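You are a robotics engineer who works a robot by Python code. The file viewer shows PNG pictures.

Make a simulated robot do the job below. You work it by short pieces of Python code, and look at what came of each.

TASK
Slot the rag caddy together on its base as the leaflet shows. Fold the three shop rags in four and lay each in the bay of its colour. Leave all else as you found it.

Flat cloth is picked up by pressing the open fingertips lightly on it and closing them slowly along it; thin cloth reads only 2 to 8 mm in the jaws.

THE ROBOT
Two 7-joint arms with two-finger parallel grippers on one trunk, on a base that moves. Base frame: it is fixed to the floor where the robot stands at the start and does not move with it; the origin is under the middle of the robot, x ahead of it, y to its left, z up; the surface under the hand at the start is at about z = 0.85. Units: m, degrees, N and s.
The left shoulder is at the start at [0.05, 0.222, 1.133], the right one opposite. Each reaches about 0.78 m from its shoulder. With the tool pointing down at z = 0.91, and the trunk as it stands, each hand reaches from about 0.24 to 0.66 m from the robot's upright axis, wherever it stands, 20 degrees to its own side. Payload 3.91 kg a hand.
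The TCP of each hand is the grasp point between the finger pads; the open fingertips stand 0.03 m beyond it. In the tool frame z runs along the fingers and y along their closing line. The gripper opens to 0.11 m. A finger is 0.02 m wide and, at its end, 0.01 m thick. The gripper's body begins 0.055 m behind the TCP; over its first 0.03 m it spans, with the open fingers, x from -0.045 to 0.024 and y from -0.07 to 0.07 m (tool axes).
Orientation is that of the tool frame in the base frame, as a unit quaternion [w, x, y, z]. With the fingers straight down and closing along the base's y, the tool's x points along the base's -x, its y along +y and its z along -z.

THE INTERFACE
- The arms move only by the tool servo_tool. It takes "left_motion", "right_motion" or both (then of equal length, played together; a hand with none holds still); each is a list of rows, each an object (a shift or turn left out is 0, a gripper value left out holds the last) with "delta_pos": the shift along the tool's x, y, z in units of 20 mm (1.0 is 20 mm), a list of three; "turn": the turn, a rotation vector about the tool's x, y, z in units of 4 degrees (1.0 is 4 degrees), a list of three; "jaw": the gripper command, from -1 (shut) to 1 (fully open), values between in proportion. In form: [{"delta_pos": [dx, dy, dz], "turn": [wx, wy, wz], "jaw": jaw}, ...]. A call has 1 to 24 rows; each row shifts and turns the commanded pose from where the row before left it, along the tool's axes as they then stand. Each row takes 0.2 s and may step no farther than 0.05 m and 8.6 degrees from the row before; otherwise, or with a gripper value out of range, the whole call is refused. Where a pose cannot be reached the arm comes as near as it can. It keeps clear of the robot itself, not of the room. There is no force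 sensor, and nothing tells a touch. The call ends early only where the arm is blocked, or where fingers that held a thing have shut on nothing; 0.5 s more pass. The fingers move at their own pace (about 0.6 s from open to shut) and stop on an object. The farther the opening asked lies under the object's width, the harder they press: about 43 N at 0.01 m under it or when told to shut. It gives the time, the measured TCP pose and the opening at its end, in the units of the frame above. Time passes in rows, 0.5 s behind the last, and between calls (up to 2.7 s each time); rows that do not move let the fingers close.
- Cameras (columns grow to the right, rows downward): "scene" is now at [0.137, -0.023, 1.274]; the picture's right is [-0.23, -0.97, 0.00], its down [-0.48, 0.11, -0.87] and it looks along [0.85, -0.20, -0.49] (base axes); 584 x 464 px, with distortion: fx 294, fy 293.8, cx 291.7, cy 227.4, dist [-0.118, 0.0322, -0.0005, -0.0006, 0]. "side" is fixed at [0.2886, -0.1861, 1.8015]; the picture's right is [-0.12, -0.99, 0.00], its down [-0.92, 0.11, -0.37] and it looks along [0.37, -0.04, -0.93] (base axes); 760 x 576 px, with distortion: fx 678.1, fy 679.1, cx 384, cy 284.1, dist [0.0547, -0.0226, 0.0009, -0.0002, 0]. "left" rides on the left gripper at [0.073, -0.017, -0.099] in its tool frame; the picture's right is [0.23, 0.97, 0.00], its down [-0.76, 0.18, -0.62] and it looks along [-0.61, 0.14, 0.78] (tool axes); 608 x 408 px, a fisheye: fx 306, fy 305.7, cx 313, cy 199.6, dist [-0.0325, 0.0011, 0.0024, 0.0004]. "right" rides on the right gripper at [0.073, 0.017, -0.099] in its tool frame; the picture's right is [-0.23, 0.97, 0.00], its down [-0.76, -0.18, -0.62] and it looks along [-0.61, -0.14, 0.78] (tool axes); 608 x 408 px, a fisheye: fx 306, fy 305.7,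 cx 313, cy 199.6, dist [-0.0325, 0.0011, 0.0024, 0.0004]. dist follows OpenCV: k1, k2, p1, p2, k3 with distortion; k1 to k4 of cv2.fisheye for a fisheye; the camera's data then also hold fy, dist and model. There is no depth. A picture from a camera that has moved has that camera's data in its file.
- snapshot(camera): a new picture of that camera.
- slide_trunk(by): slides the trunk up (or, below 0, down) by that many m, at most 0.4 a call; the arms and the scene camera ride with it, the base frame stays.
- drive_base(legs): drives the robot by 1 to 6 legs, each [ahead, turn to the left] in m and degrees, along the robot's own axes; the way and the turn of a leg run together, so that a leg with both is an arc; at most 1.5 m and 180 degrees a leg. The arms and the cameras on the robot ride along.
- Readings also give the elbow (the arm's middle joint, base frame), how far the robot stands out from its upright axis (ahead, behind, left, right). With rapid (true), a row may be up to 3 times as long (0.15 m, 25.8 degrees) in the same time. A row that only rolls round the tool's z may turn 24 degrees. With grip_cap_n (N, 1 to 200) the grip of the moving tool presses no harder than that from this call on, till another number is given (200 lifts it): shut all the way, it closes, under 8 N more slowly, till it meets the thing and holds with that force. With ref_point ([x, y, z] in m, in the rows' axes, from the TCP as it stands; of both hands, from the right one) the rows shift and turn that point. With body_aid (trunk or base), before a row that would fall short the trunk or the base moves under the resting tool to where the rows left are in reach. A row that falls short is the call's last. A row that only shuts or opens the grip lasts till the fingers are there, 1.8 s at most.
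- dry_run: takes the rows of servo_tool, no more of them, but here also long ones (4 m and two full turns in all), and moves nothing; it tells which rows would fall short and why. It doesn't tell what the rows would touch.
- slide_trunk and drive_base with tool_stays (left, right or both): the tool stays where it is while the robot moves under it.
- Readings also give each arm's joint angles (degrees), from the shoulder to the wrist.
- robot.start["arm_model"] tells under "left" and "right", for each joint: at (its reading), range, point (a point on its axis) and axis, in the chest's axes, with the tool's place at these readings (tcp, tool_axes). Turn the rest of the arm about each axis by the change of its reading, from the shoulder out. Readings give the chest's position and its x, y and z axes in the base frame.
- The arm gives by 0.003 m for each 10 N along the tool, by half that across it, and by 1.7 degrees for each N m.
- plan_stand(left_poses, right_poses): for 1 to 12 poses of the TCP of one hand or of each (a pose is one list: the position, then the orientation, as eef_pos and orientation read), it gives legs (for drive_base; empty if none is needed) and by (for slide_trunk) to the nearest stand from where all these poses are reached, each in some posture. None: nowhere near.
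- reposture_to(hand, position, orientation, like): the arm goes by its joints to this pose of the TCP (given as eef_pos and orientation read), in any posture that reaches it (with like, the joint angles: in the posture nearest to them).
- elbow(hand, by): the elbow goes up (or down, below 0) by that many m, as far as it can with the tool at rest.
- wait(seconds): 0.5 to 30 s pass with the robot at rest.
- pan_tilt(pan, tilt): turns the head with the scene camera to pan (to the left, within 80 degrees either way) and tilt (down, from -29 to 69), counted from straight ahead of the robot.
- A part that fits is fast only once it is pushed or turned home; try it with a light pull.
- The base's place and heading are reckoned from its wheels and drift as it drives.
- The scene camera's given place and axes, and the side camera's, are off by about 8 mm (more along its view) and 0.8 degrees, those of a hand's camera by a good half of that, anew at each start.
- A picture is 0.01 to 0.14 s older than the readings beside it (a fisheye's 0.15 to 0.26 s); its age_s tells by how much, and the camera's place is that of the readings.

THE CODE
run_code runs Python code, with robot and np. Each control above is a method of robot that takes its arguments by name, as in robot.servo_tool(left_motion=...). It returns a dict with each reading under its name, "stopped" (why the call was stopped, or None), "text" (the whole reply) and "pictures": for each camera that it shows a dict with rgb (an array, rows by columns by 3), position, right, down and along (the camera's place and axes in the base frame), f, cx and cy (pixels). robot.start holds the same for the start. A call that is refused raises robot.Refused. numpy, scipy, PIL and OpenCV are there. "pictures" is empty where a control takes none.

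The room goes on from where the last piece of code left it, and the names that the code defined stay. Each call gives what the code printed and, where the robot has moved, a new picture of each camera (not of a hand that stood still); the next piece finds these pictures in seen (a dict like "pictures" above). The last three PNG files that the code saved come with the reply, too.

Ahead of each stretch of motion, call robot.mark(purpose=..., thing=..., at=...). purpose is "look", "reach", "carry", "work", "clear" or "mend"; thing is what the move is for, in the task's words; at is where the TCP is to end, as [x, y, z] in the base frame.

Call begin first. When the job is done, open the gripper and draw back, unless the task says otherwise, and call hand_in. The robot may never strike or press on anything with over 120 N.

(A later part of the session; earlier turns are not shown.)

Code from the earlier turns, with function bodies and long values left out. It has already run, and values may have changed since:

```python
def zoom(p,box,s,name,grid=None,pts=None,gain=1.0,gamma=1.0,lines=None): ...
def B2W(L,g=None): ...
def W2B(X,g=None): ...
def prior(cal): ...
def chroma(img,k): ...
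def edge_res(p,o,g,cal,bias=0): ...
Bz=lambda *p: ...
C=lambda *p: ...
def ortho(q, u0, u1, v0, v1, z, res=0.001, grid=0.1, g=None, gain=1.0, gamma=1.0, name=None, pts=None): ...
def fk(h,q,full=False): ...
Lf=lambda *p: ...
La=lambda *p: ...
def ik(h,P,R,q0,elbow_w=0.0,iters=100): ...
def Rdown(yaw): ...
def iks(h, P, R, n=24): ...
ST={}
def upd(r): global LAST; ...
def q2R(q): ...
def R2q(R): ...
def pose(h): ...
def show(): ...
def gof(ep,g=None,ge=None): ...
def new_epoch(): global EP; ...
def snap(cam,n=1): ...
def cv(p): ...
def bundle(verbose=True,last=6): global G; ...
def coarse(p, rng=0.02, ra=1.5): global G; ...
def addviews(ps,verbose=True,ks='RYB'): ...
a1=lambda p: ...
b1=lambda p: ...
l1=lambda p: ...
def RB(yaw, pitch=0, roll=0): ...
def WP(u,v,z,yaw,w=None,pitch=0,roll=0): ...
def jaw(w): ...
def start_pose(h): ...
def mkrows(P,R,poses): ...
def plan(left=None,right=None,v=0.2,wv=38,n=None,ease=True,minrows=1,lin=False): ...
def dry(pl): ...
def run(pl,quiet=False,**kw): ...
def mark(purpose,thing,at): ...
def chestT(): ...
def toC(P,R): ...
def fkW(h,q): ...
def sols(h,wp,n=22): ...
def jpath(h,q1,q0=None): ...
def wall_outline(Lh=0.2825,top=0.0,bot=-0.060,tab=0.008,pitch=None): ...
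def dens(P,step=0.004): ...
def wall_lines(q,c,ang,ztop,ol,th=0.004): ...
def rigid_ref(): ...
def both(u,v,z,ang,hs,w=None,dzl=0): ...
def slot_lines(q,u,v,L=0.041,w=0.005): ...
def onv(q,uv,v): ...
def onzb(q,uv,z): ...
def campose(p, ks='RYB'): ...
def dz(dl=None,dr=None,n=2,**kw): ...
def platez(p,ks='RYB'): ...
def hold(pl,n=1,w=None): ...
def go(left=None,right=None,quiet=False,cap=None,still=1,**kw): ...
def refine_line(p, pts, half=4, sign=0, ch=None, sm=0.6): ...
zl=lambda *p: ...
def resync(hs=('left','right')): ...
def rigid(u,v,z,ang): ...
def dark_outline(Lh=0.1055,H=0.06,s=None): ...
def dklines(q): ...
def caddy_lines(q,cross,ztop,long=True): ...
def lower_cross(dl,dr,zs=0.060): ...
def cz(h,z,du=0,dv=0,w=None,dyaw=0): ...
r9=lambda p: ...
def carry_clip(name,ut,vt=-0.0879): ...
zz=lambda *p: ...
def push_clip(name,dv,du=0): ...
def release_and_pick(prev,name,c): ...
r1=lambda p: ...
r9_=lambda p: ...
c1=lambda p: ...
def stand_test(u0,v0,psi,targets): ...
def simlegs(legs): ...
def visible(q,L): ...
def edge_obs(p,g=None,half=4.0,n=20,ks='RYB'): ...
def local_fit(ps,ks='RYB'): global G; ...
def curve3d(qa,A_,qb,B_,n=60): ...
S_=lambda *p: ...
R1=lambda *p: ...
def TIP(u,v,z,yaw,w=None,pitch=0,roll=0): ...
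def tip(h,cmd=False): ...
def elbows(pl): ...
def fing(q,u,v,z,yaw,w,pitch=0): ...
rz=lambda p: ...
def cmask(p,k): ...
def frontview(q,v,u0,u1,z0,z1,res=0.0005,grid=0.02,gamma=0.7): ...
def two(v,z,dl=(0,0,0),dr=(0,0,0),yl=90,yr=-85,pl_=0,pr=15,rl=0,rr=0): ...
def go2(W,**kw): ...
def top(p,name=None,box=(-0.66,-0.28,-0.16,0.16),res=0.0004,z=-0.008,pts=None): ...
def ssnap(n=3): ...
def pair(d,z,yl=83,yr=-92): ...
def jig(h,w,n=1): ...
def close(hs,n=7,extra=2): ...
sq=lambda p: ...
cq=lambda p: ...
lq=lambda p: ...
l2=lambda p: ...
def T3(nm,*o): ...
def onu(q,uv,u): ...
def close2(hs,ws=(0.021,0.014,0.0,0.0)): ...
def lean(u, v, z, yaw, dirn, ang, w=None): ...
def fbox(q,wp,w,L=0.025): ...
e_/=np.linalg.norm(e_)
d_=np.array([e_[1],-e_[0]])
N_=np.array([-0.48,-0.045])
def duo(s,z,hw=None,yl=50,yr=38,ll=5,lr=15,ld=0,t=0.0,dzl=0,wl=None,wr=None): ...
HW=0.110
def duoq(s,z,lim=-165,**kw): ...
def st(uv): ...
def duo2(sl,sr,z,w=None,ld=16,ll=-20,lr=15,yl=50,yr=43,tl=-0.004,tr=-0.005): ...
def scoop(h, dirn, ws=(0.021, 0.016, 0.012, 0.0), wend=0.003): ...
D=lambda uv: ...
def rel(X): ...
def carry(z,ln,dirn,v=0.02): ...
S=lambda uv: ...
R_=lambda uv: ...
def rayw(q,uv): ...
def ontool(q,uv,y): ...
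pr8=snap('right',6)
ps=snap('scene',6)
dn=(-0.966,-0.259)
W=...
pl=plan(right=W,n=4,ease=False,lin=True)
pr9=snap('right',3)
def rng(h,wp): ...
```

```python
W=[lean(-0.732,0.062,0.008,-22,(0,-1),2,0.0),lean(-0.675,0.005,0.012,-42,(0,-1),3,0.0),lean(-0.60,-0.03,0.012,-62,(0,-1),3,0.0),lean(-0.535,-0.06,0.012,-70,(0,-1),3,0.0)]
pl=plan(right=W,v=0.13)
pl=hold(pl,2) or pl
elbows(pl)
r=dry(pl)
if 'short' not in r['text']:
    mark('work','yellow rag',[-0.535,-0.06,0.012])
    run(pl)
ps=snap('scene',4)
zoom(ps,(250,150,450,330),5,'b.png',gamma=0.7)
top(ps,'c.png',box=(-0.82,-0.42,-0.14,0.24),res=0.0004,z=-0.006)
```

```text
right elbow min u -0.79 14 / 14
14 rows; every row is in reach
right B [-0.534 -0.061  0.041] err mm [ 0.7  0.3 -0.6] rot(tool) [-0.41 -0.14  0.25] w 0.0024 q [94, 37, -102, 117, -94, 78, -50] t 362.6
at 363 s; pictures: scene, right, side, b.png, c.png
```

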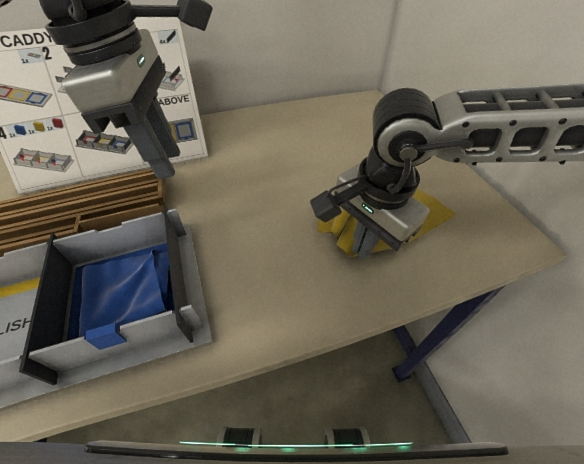

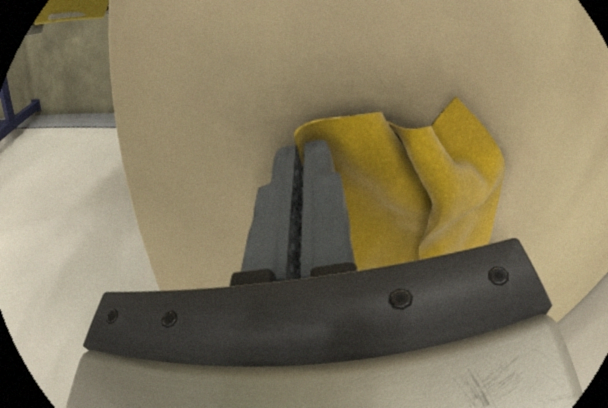

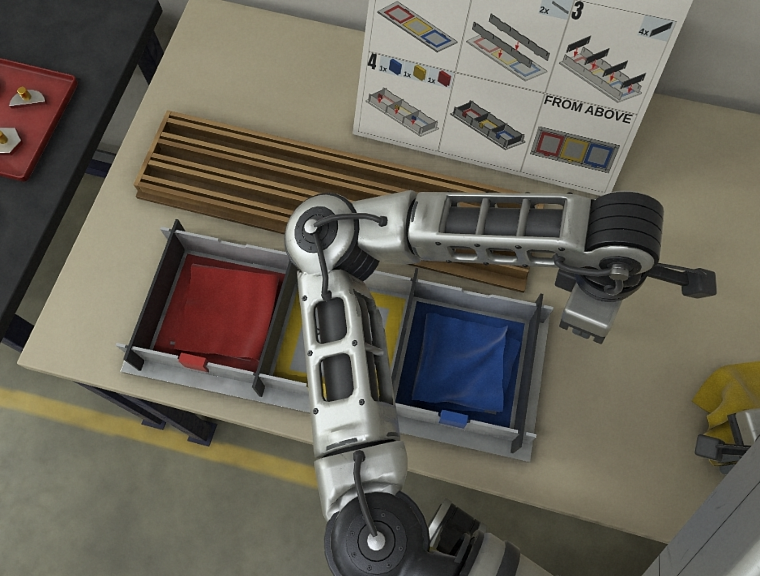

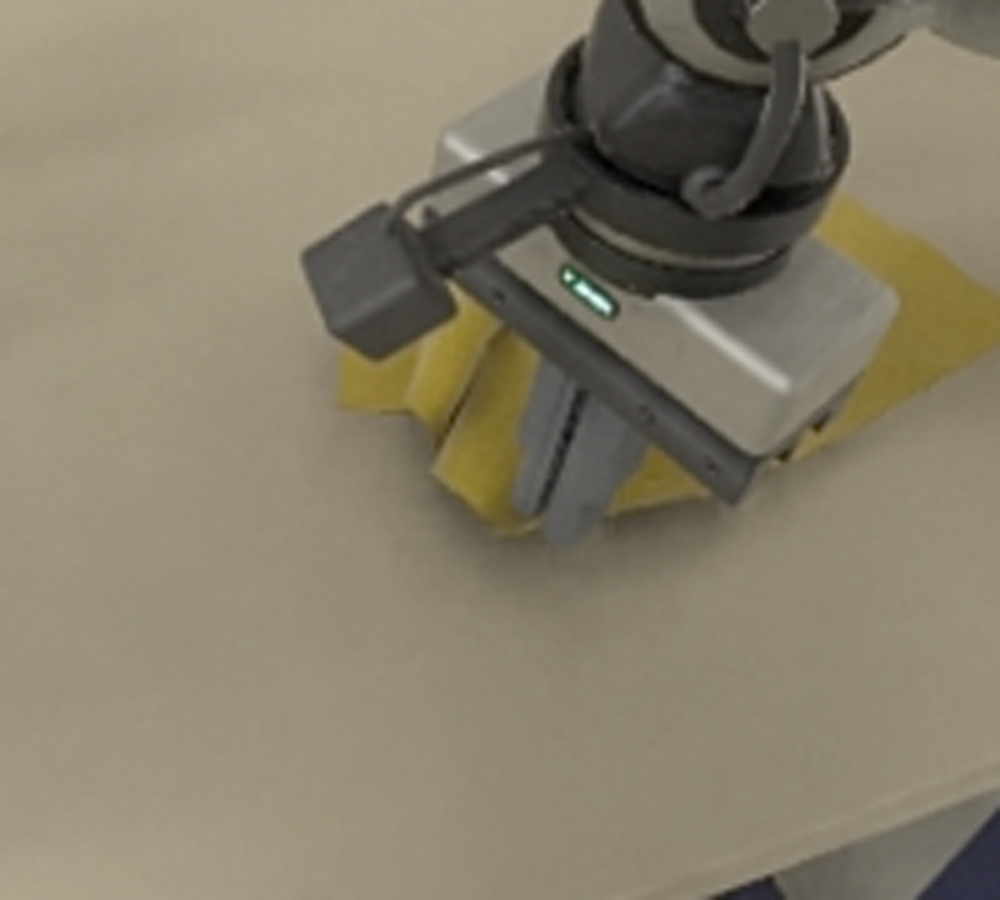

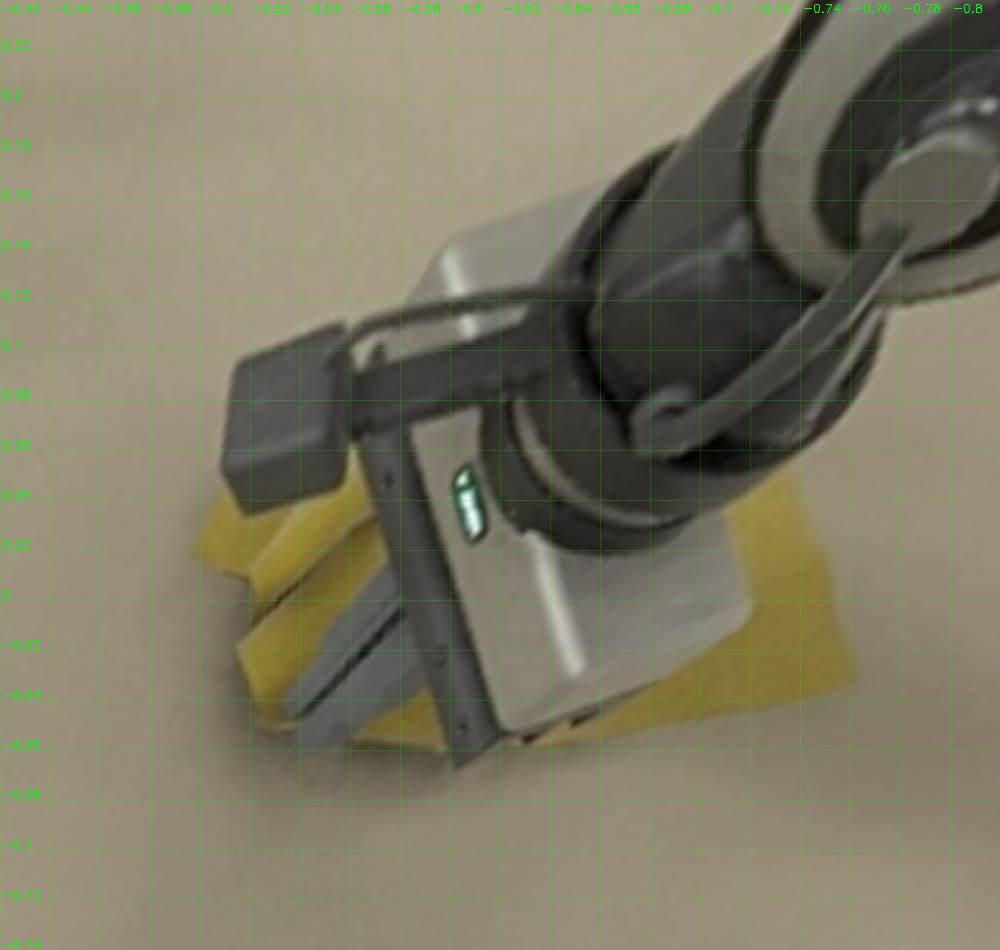

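```python
pr=snap('right',6)
top(pr,'c.png',box=(-0.66,-0.42,-0.10,0.14),res=0.00025,z=-0.008)
zoom(pr,(270,70,530,270),5,'a.png',gamma=0.8)
pd=ssnap(4)
zoom(pd,(670,340,760,470),8,'b.png',gamma=0.7)
```

```text
Traceback (most recent call last):
  File "code174", line 5, in <module>
    zoom(pd,(670,340,760,470),8,'b.png',gamma=0.7)
    ~~~~^^^^^^^^^^^^^^^^^^^^^^^^^^^^^^^^^^^^^^^^^^
  File "code2", line 59, in zoom
    c=np.ascontiguousarray(cv2.resize(c,None,fx=s,fy=s,interpolation=cv2.INTER_CUBIC))
                           ~~~~~~~~~~^^^^^^^^^^^^^^^^^^^^^^^^^^^^^^^^^^^^^^^^^^^^^^^^
cv2.error: OpenCV(4.12.0) /io/opencv/modules/imgproc/src/resize.cpp:4208: error: (-215:Assertion failed) !ssize.empty() in function 'resize'
at 363 s; pictures: c.png, a.png
```

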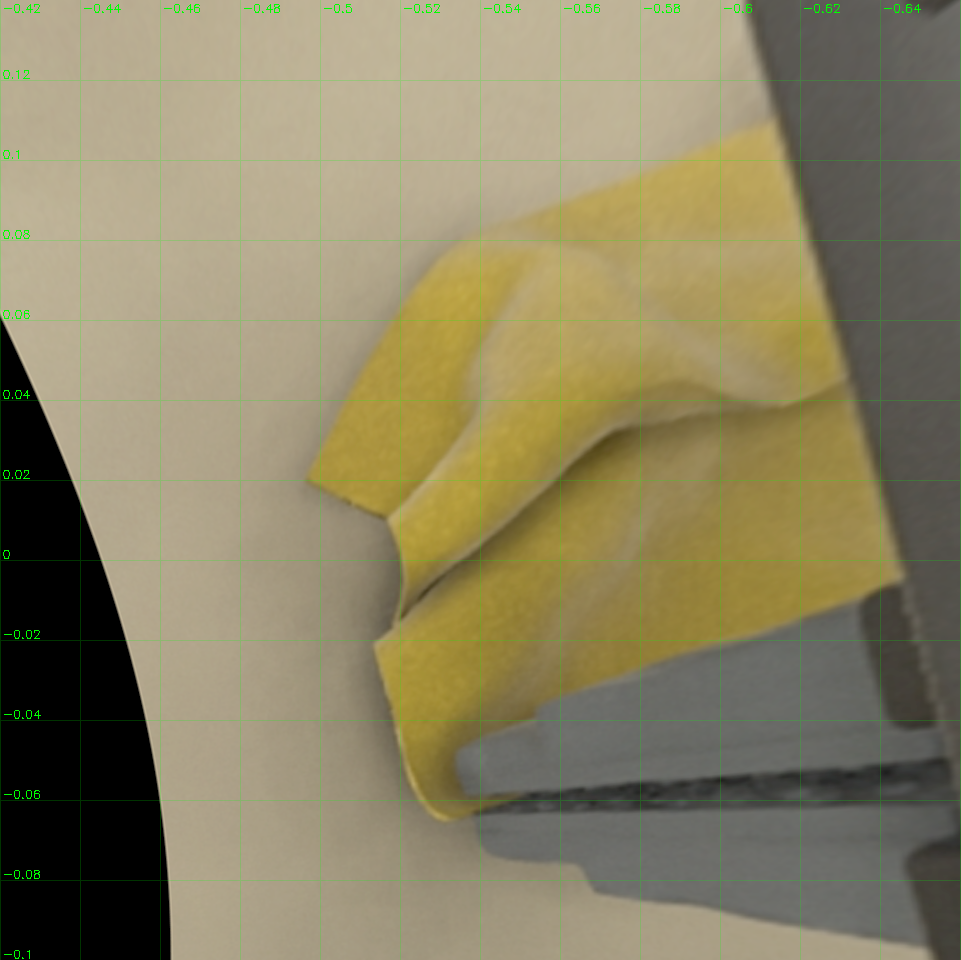

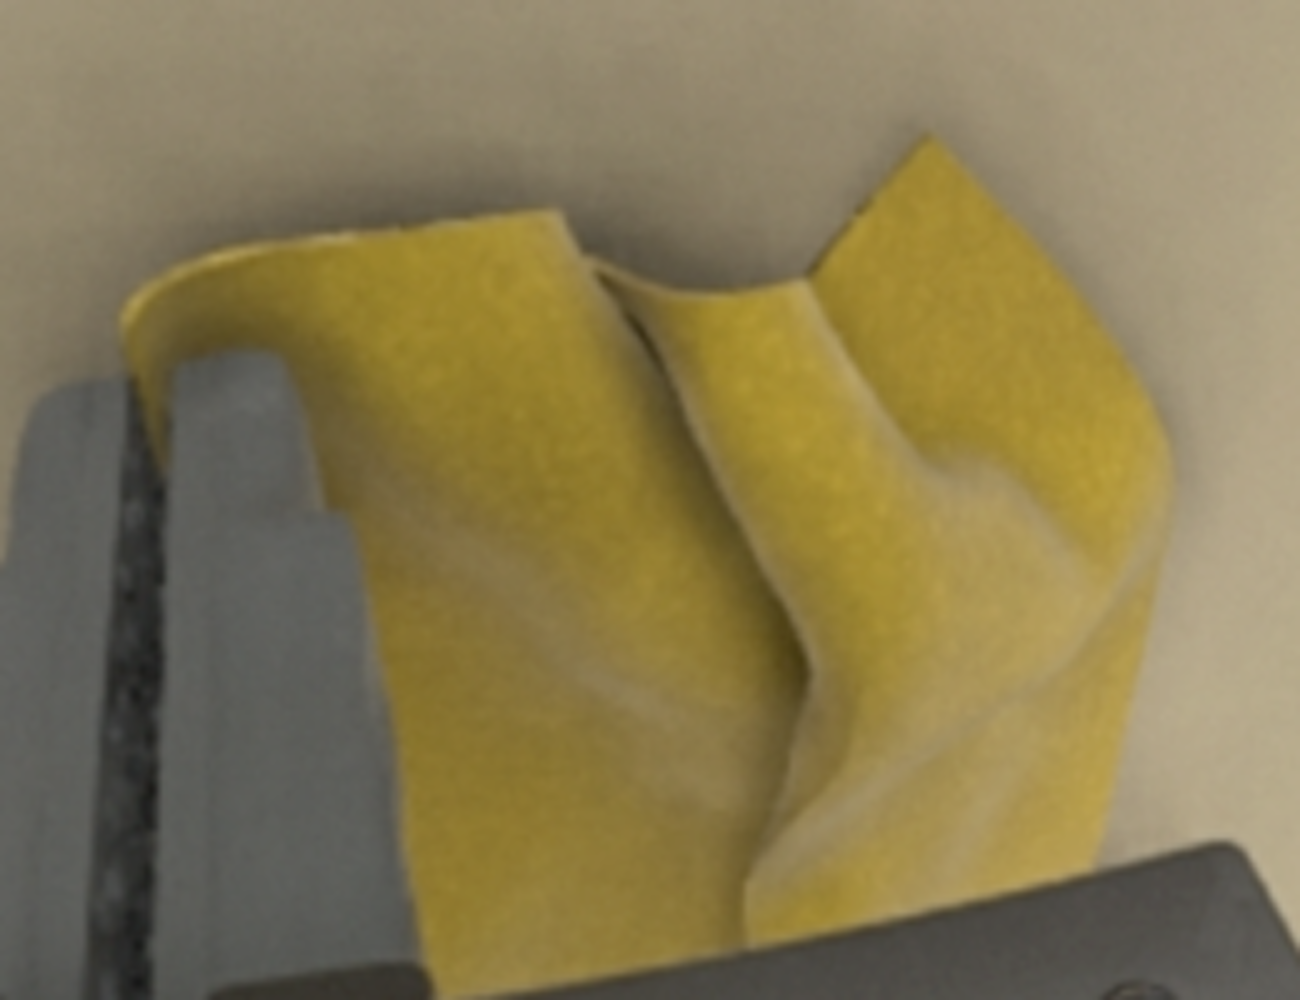

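```python
me=(-0.77,-0.64)
Rw=[lean(-0.565,-0.088,0.017,-80,me,4,0.0),lean(-0.598,-0.106,0.022,-90,me,6,0.0),lean(-0.617,-0.113,0.025,-98,me,8,0.0),lean(-0.62,-0.114,0.026,-100,me,8,0.0)]
Lw=[lean(-0.345,0.045,0.155,108,(1,0),7,0.028),lean(-0.40,0.045,0.128,142,(1,0),5,0.028),lean(-0.455,0.035,0.09,175,(1,0),2,0.028),lean(-0.495,0.022,0.05,199,(1,0),0,0.028)]
pl=plan(left=Lw,right=Rw,v=0.2,wv=40)
pl=hold(pl,2) or pl
elbows(pl)
r=dry(pl)
if 'short' not in r['text']:
    mark('reach','yellow rag',[-0.505,0.022,-0.01])
    run(pl)
pL=snap('left',6); pr=snap('right',4)
top(pL,'c.png',box=(-0.64,-0.42,-0.10,0.12),res=0.00022,z=-0.009)
top(pr,'b.png',box=(-0.72,-0.42,-0.16,0.14),res=0.0003,z=-0.009)
```

```text
right elbow min u -0.821 19 / 19
19 rows; every row is in reach
left B [-0.494  0.022  0.079] err mm [ 0.5 -0.3 -0.6] rot(tool) [ 0.11 -0.11 -0.36] w 0.0279 q [87, 6, -85, 80, -94, 94, 114] t 366.5
right B [-0.622 -0.117  0.054] err mm [ 1.7  0.2 -1.8] rot(tool) [-0.27  0.01  0.12] w 0.0024 q [96, 63, -102, 126, -91, 75, -37] t 366.5
at 367 s; pictures: scene, right, left, side, c.png, b.png
```

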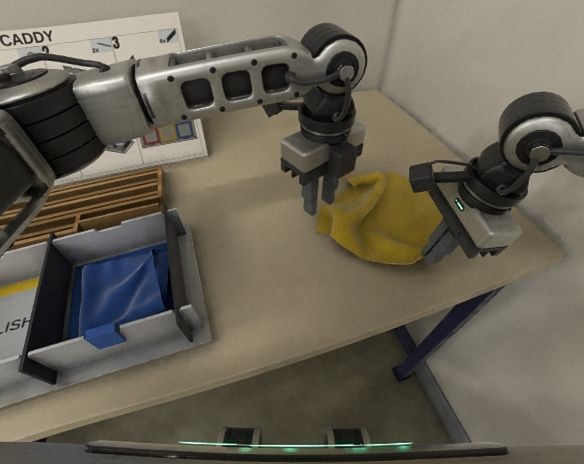

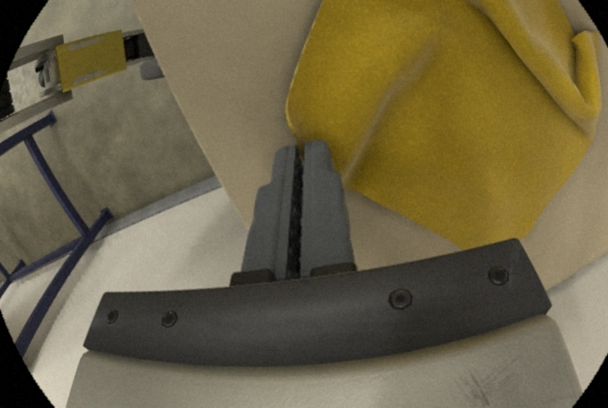

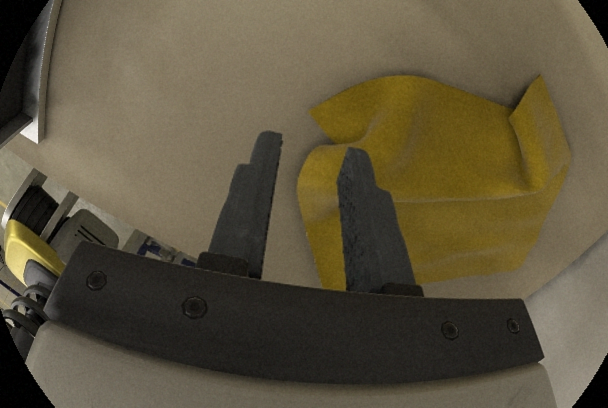

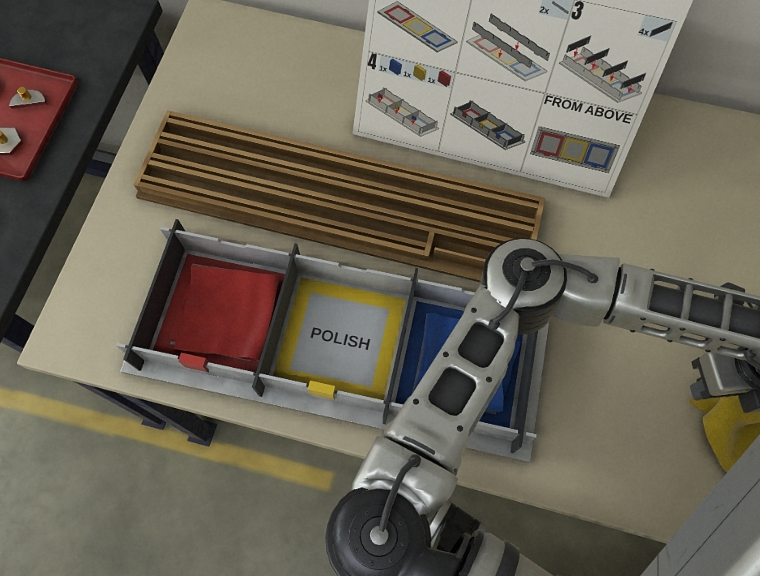

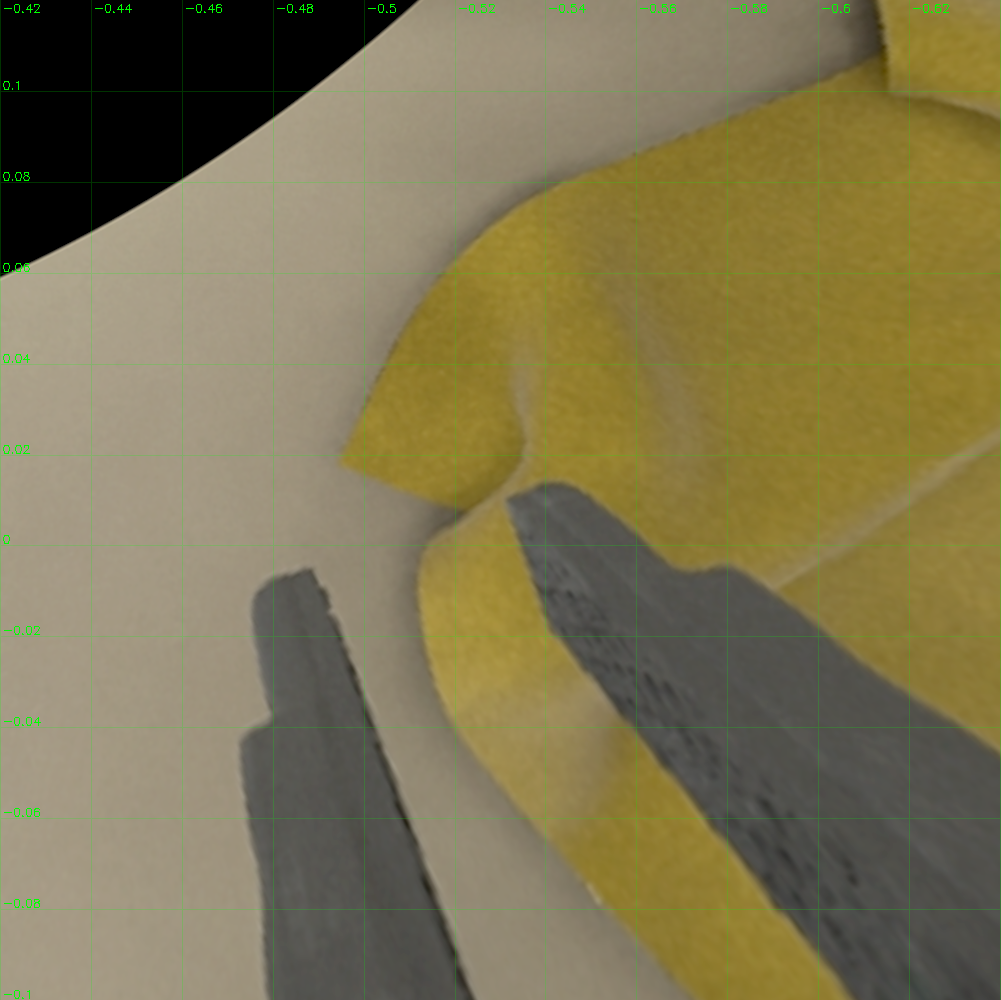

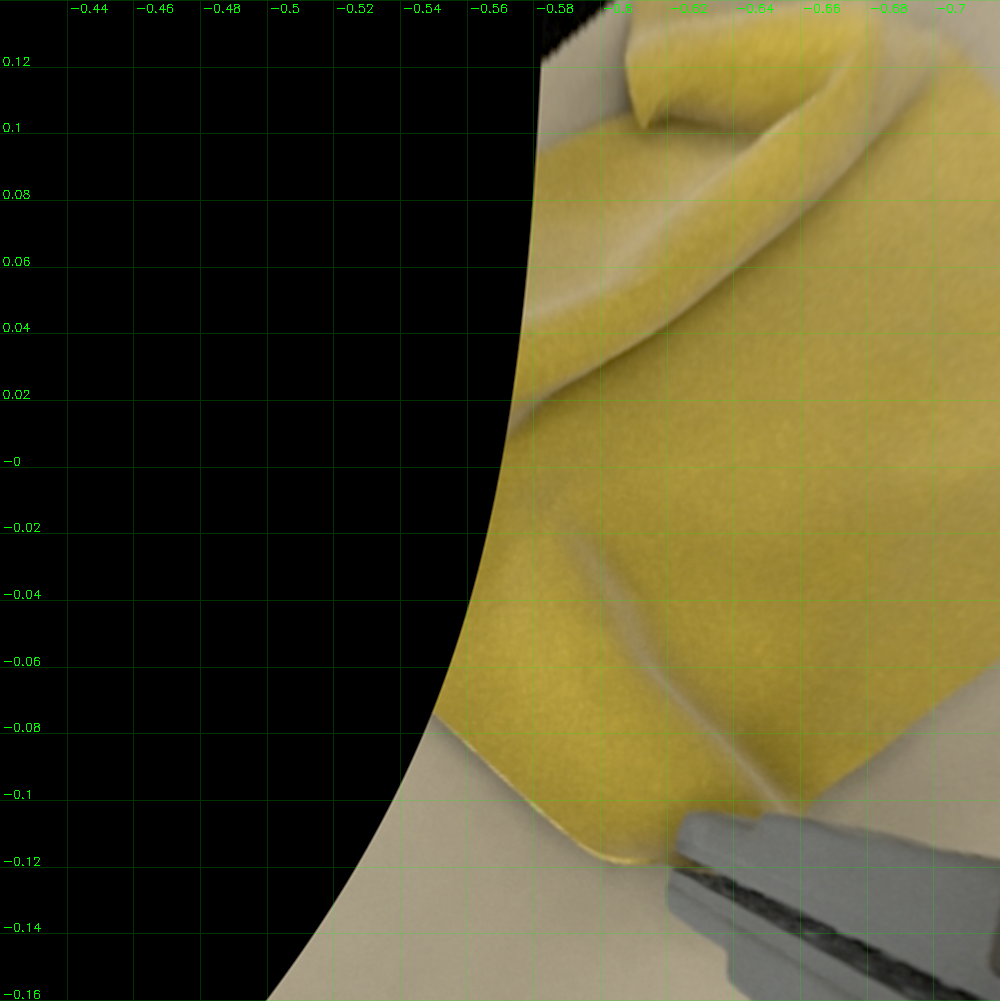

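```python
mark('reach','yellow rag',[-0.506,0.0235,-0.0107])
go(left=[TIP(-0.5045,0.0232,0.012,202,0.028),TIP(-0.5058,0.0234,-0.0108,203,0.028)],v=0.08,still=2)
print(tip('left'),tip('left',True))
pL=snap('left',4)
zoom(pL,(220,70,420,230),6,'a.png',gamma=0.7)
```

```text
left B [-0.506  0.022  0.02 ] err mm [ 0.  -1.2  0.4] rot(tool) [ 0.24 -0.22 -0.03] w 0.0279 q [81, 3, -89, 76, -98, 88, 116] t 368.0
  chest tilt 0.0002 -0.0001
[-0.506  0.022 -0.01 ] [-0.506  0.023 -0.011]
at 368 s; pictures: scene, left, side, a.png
```

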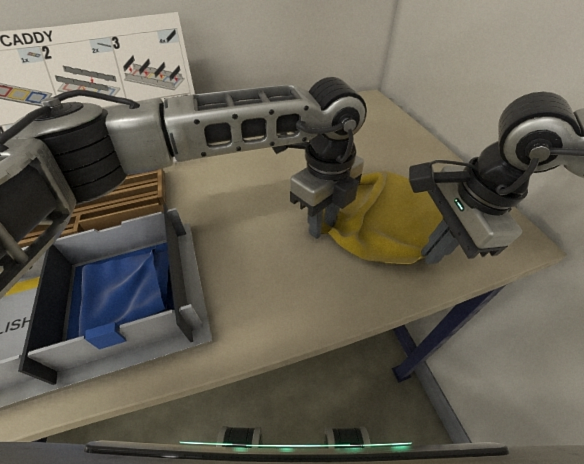

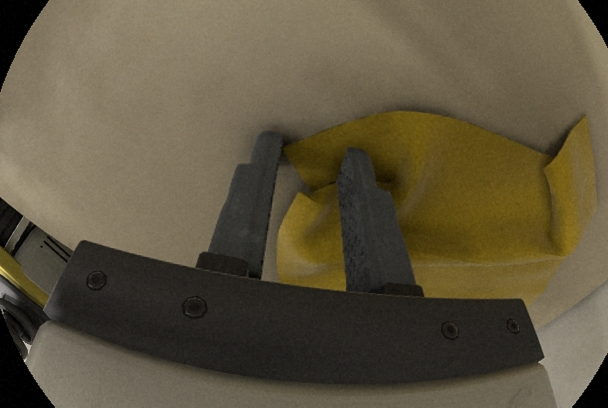

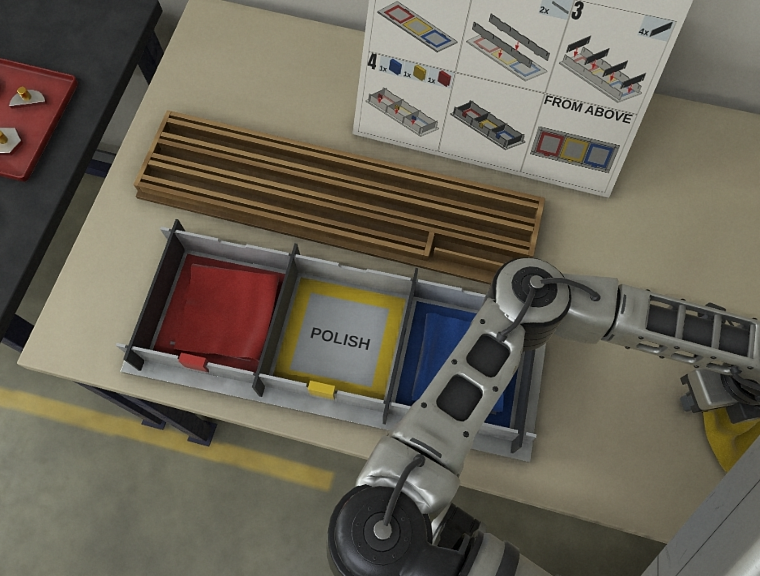

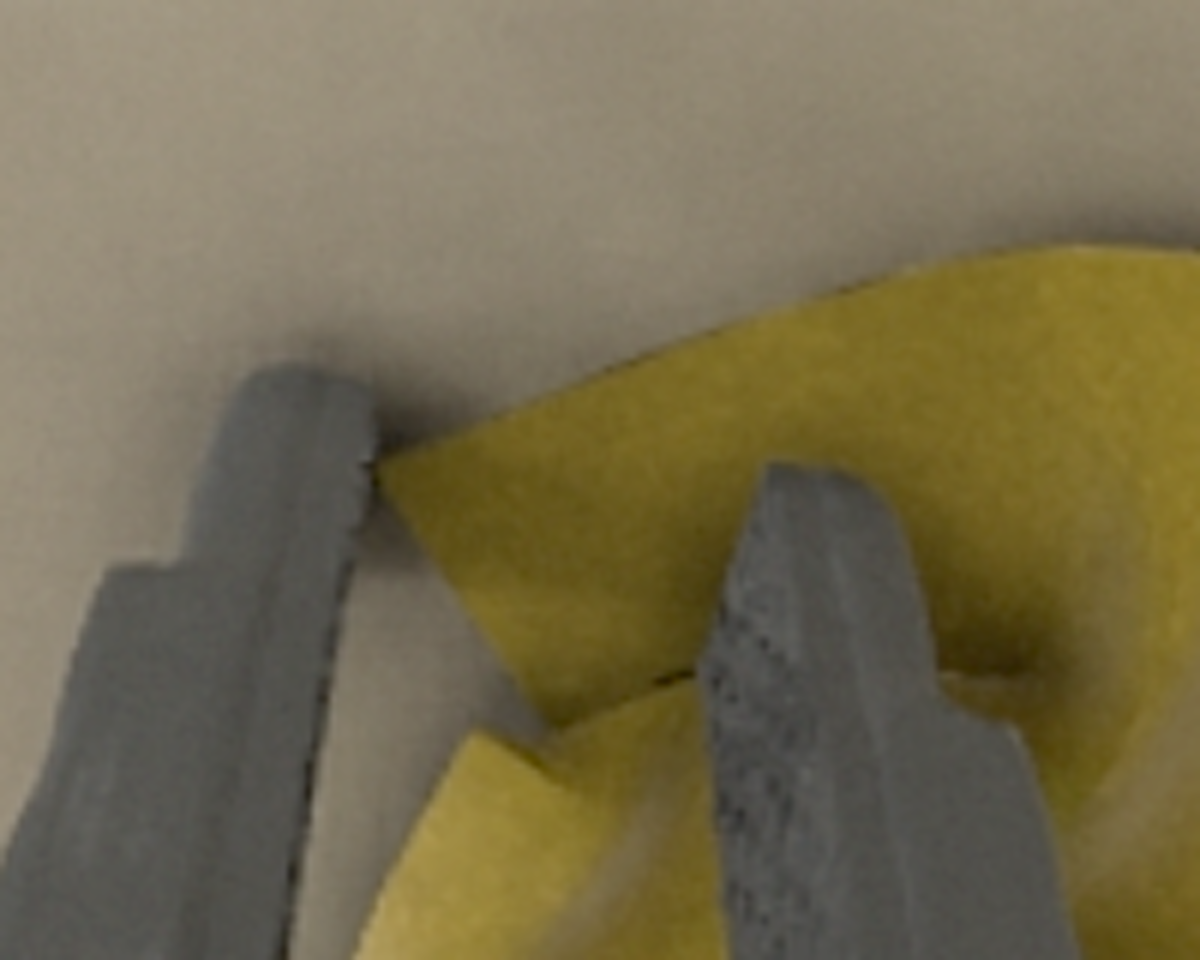

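```python
mark('work','yellow rag',[-0.506,0.0235,-0.0107])
dn=(0.92,-0.39)
W=[lean(-0.5054,0.0238,-0.0113,203,dn,1.2,0.021),lean(-0.5050,0.0243,-0.0113,203,dn,1.2,0.015),lean(-0.5046,0.0248,-0.0112,203,dn,1.0,0.010),lean(-0.5042,0.0253,-0.0109,203,dn,0.6,0.0)]
pl=plan(left=W,n=4,ease=False,lin=True)
run(pl)
print(ST['left_gripper_width'],tip('left'))
pL=snap('left',3)
zoom(pL,(220,70,420,230),6,'a.png',gamma=0.7)
```

```text
left B [-0.504  0.023  0.019] err mm [-0.2 -1.9  0.4] rot(tool) [-0.09  0.09  0.08] w 0.0 q [81, 4, -89, 77, -99, 88, 117] t 368.9
0.0 [-0.504  0.023 -0.011]
at 369 s; pictures: scene, left, side, a.png
```

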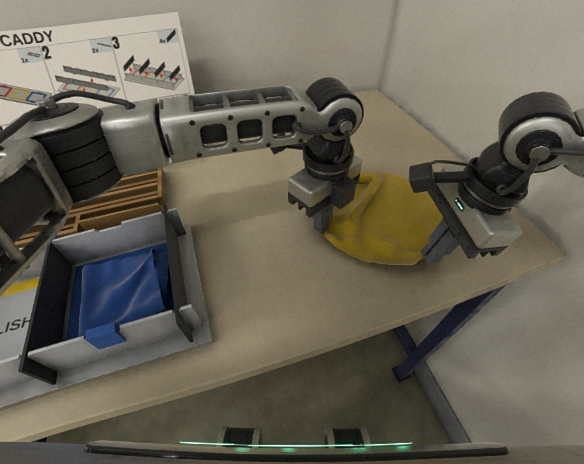

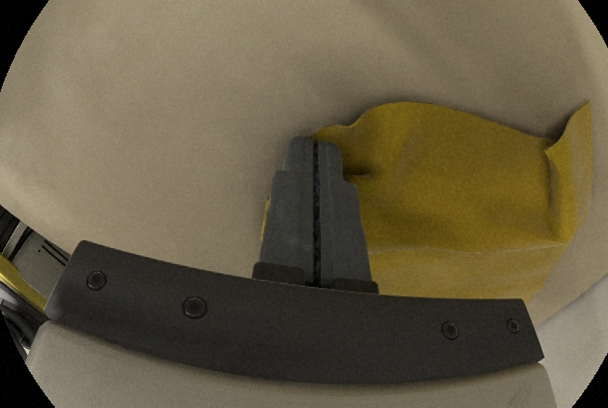

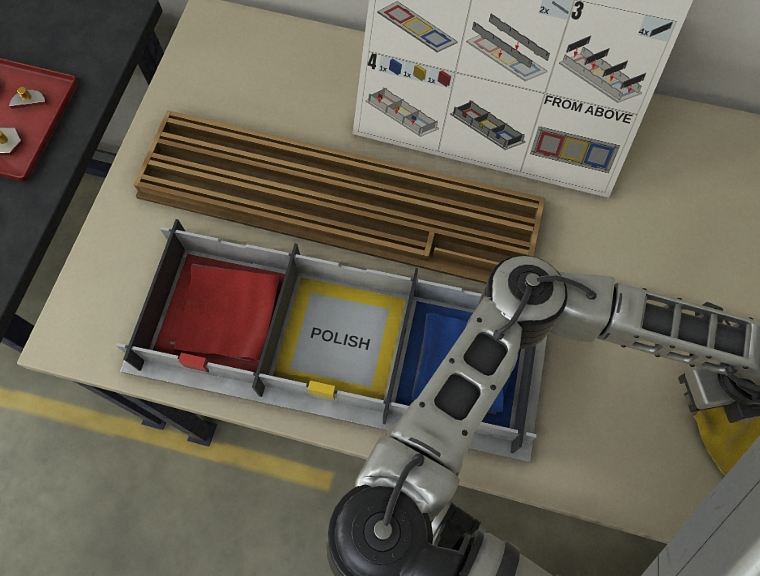

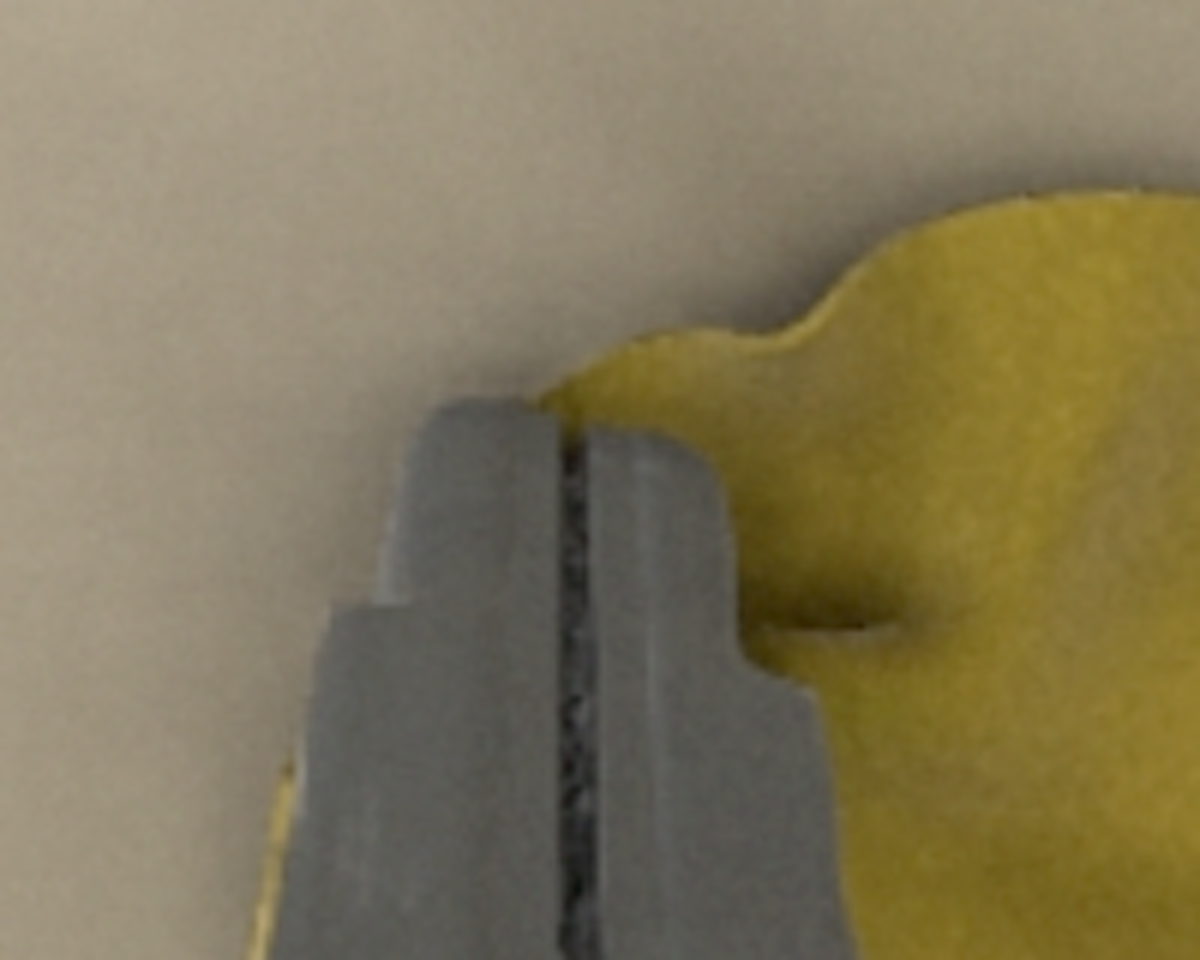

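```python
mark('mend','yellow rag',[-0.505,0.024,-0.003])
W=[TIP(-0.5044,0.0250,-0.005,203,0.0),TIP(-0.5048,0.0246,-0.002,203,0.030),TIP(-0.5052,0.0242,-0.0025,203,0.030),TIP(-0.5056,0.0240,-0.003,203,0.030)]
pl=plan(left=W,n=4,ease=False,lin=True)
run(pl)
pL=snap('left',6)
zoom(pL,(220,70,420,230),6,'a.png',gamma=0.7)
top(pL,'c.png',box=(-0.58,-0.46,-0.03,0.08),res=0.00012,z=-0.009)
print(tip('left'))
```

```text
left B [-0.505  0.023  0.027] err mm [ 1.  -0.8 -0. ] rot(tool) [0.   0.   0.08] w 0.03 q [82, 4, -89, 77, -98, 89, 116] t 369.9
[-0.505  0.023 -0.003]
at 370 s; pictures: scene, left, side, a.png, c.png
```

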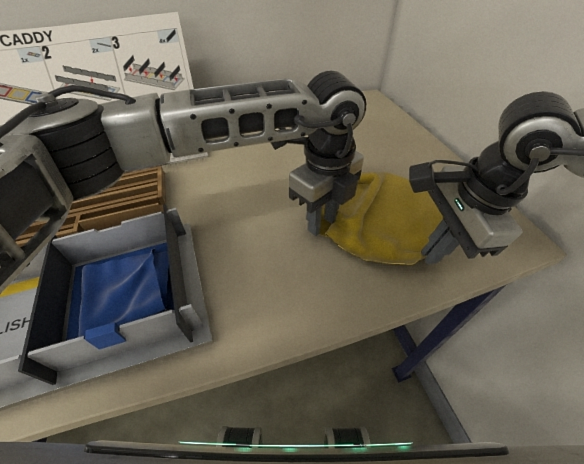

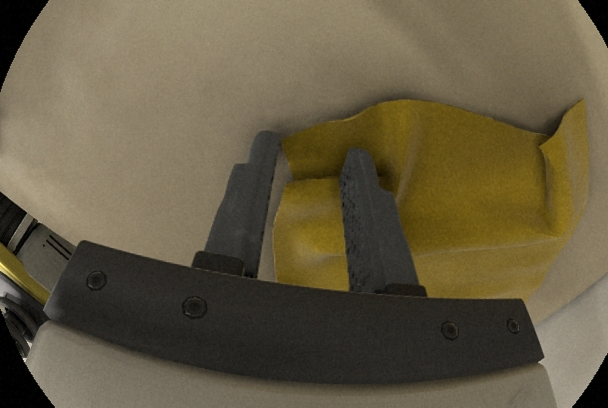

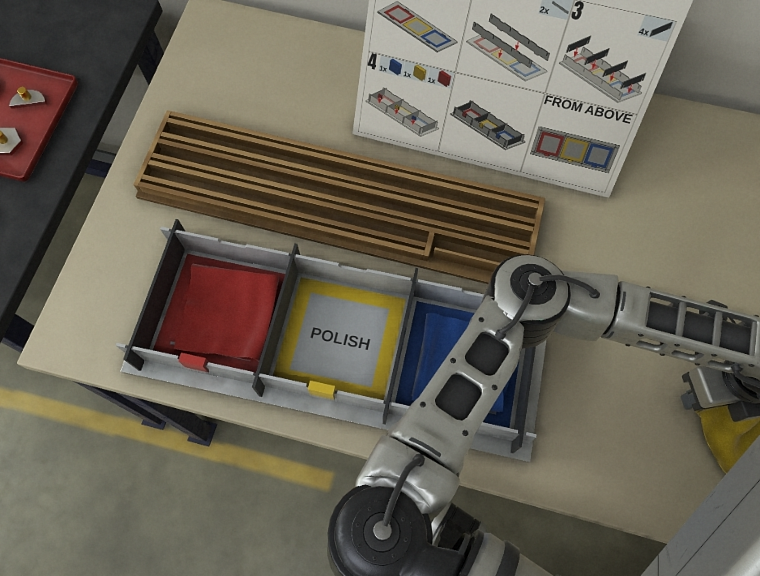

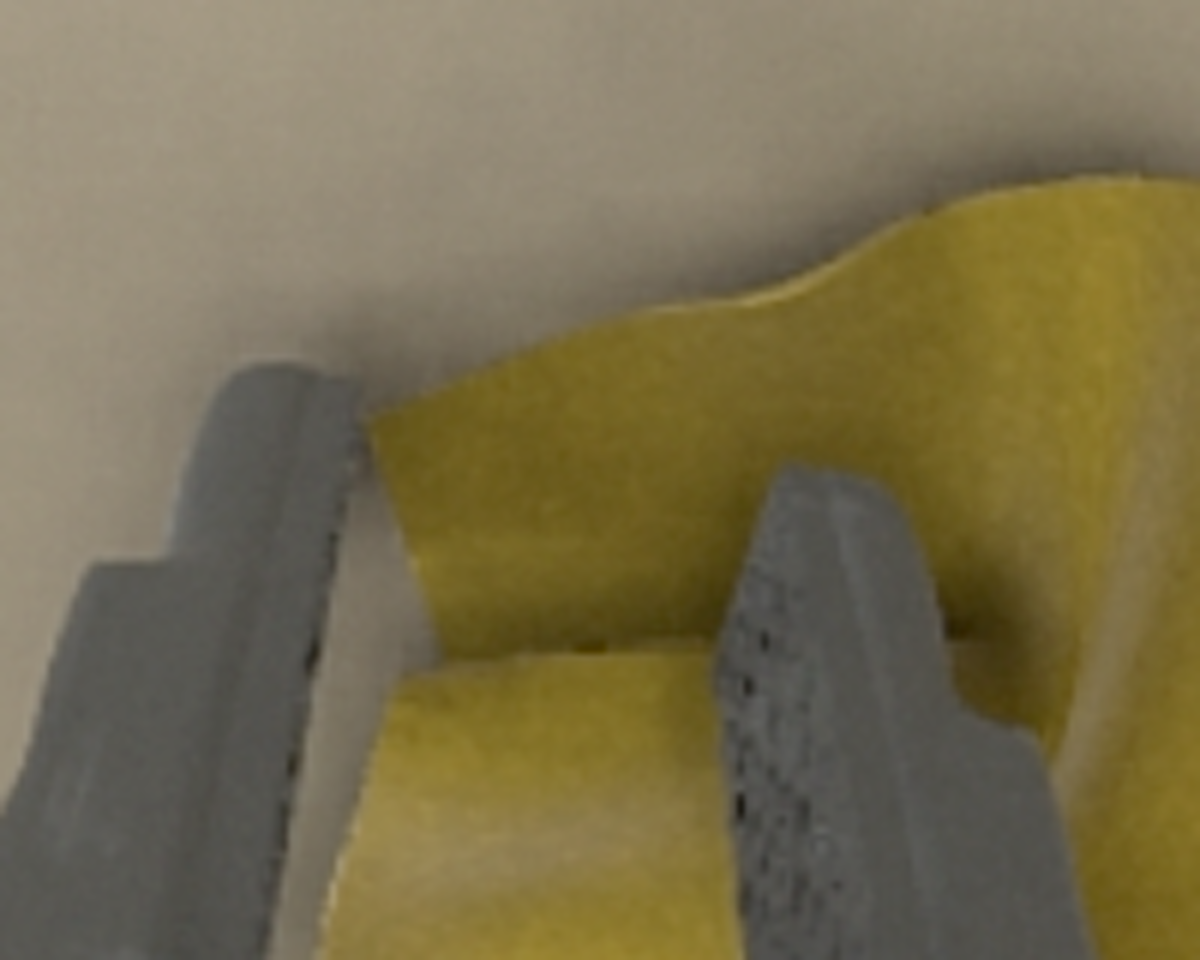

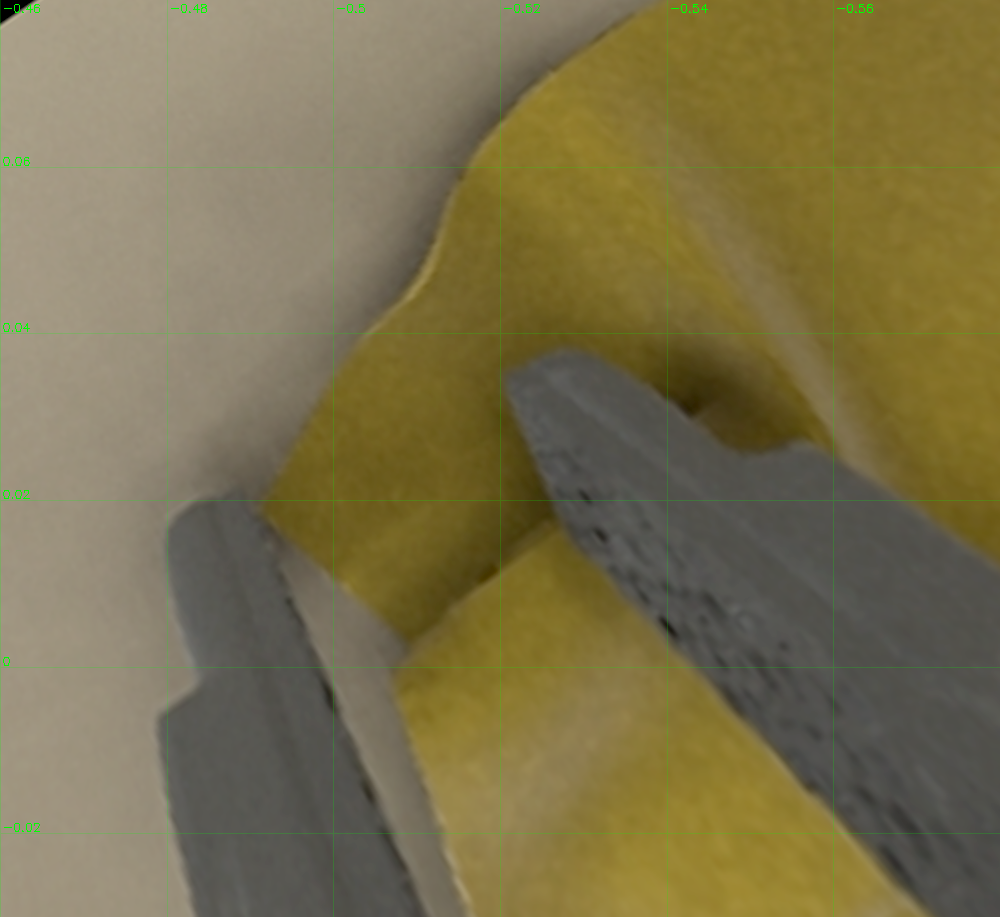

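```python
mark('reach','yellow rag',[-0.5022,0.0235,-0.0126])
go(left=[TIP(-0.5026,0.0238,-0.006,203,0.030),TIP(-0.5024,0.0238,-0.0127,203,0.030)],v=0.04,still=1)
print((tip('left')*1000).round(1),(tip('left',True)*1000).round(1))
pL=snap('left',4)
zoom(pL,(220,70,420,230),6,'a.png',gamma=0.7)
```

```text
left B [-0.502  0.023  0.019] err mm [ 0.1 -1.1  2. ] rot(tool) [-0.23 -0.01  0.08] w 0.03 q [81, 4, -89, 77, -99, 88, 116] t 370.6
  chest tilt 0.0005 0.0
[-502.4   22.7  -10.7] [-502.4   23.8  -12.7]
at 371 s; pictures: scene, left, side, a.png
```

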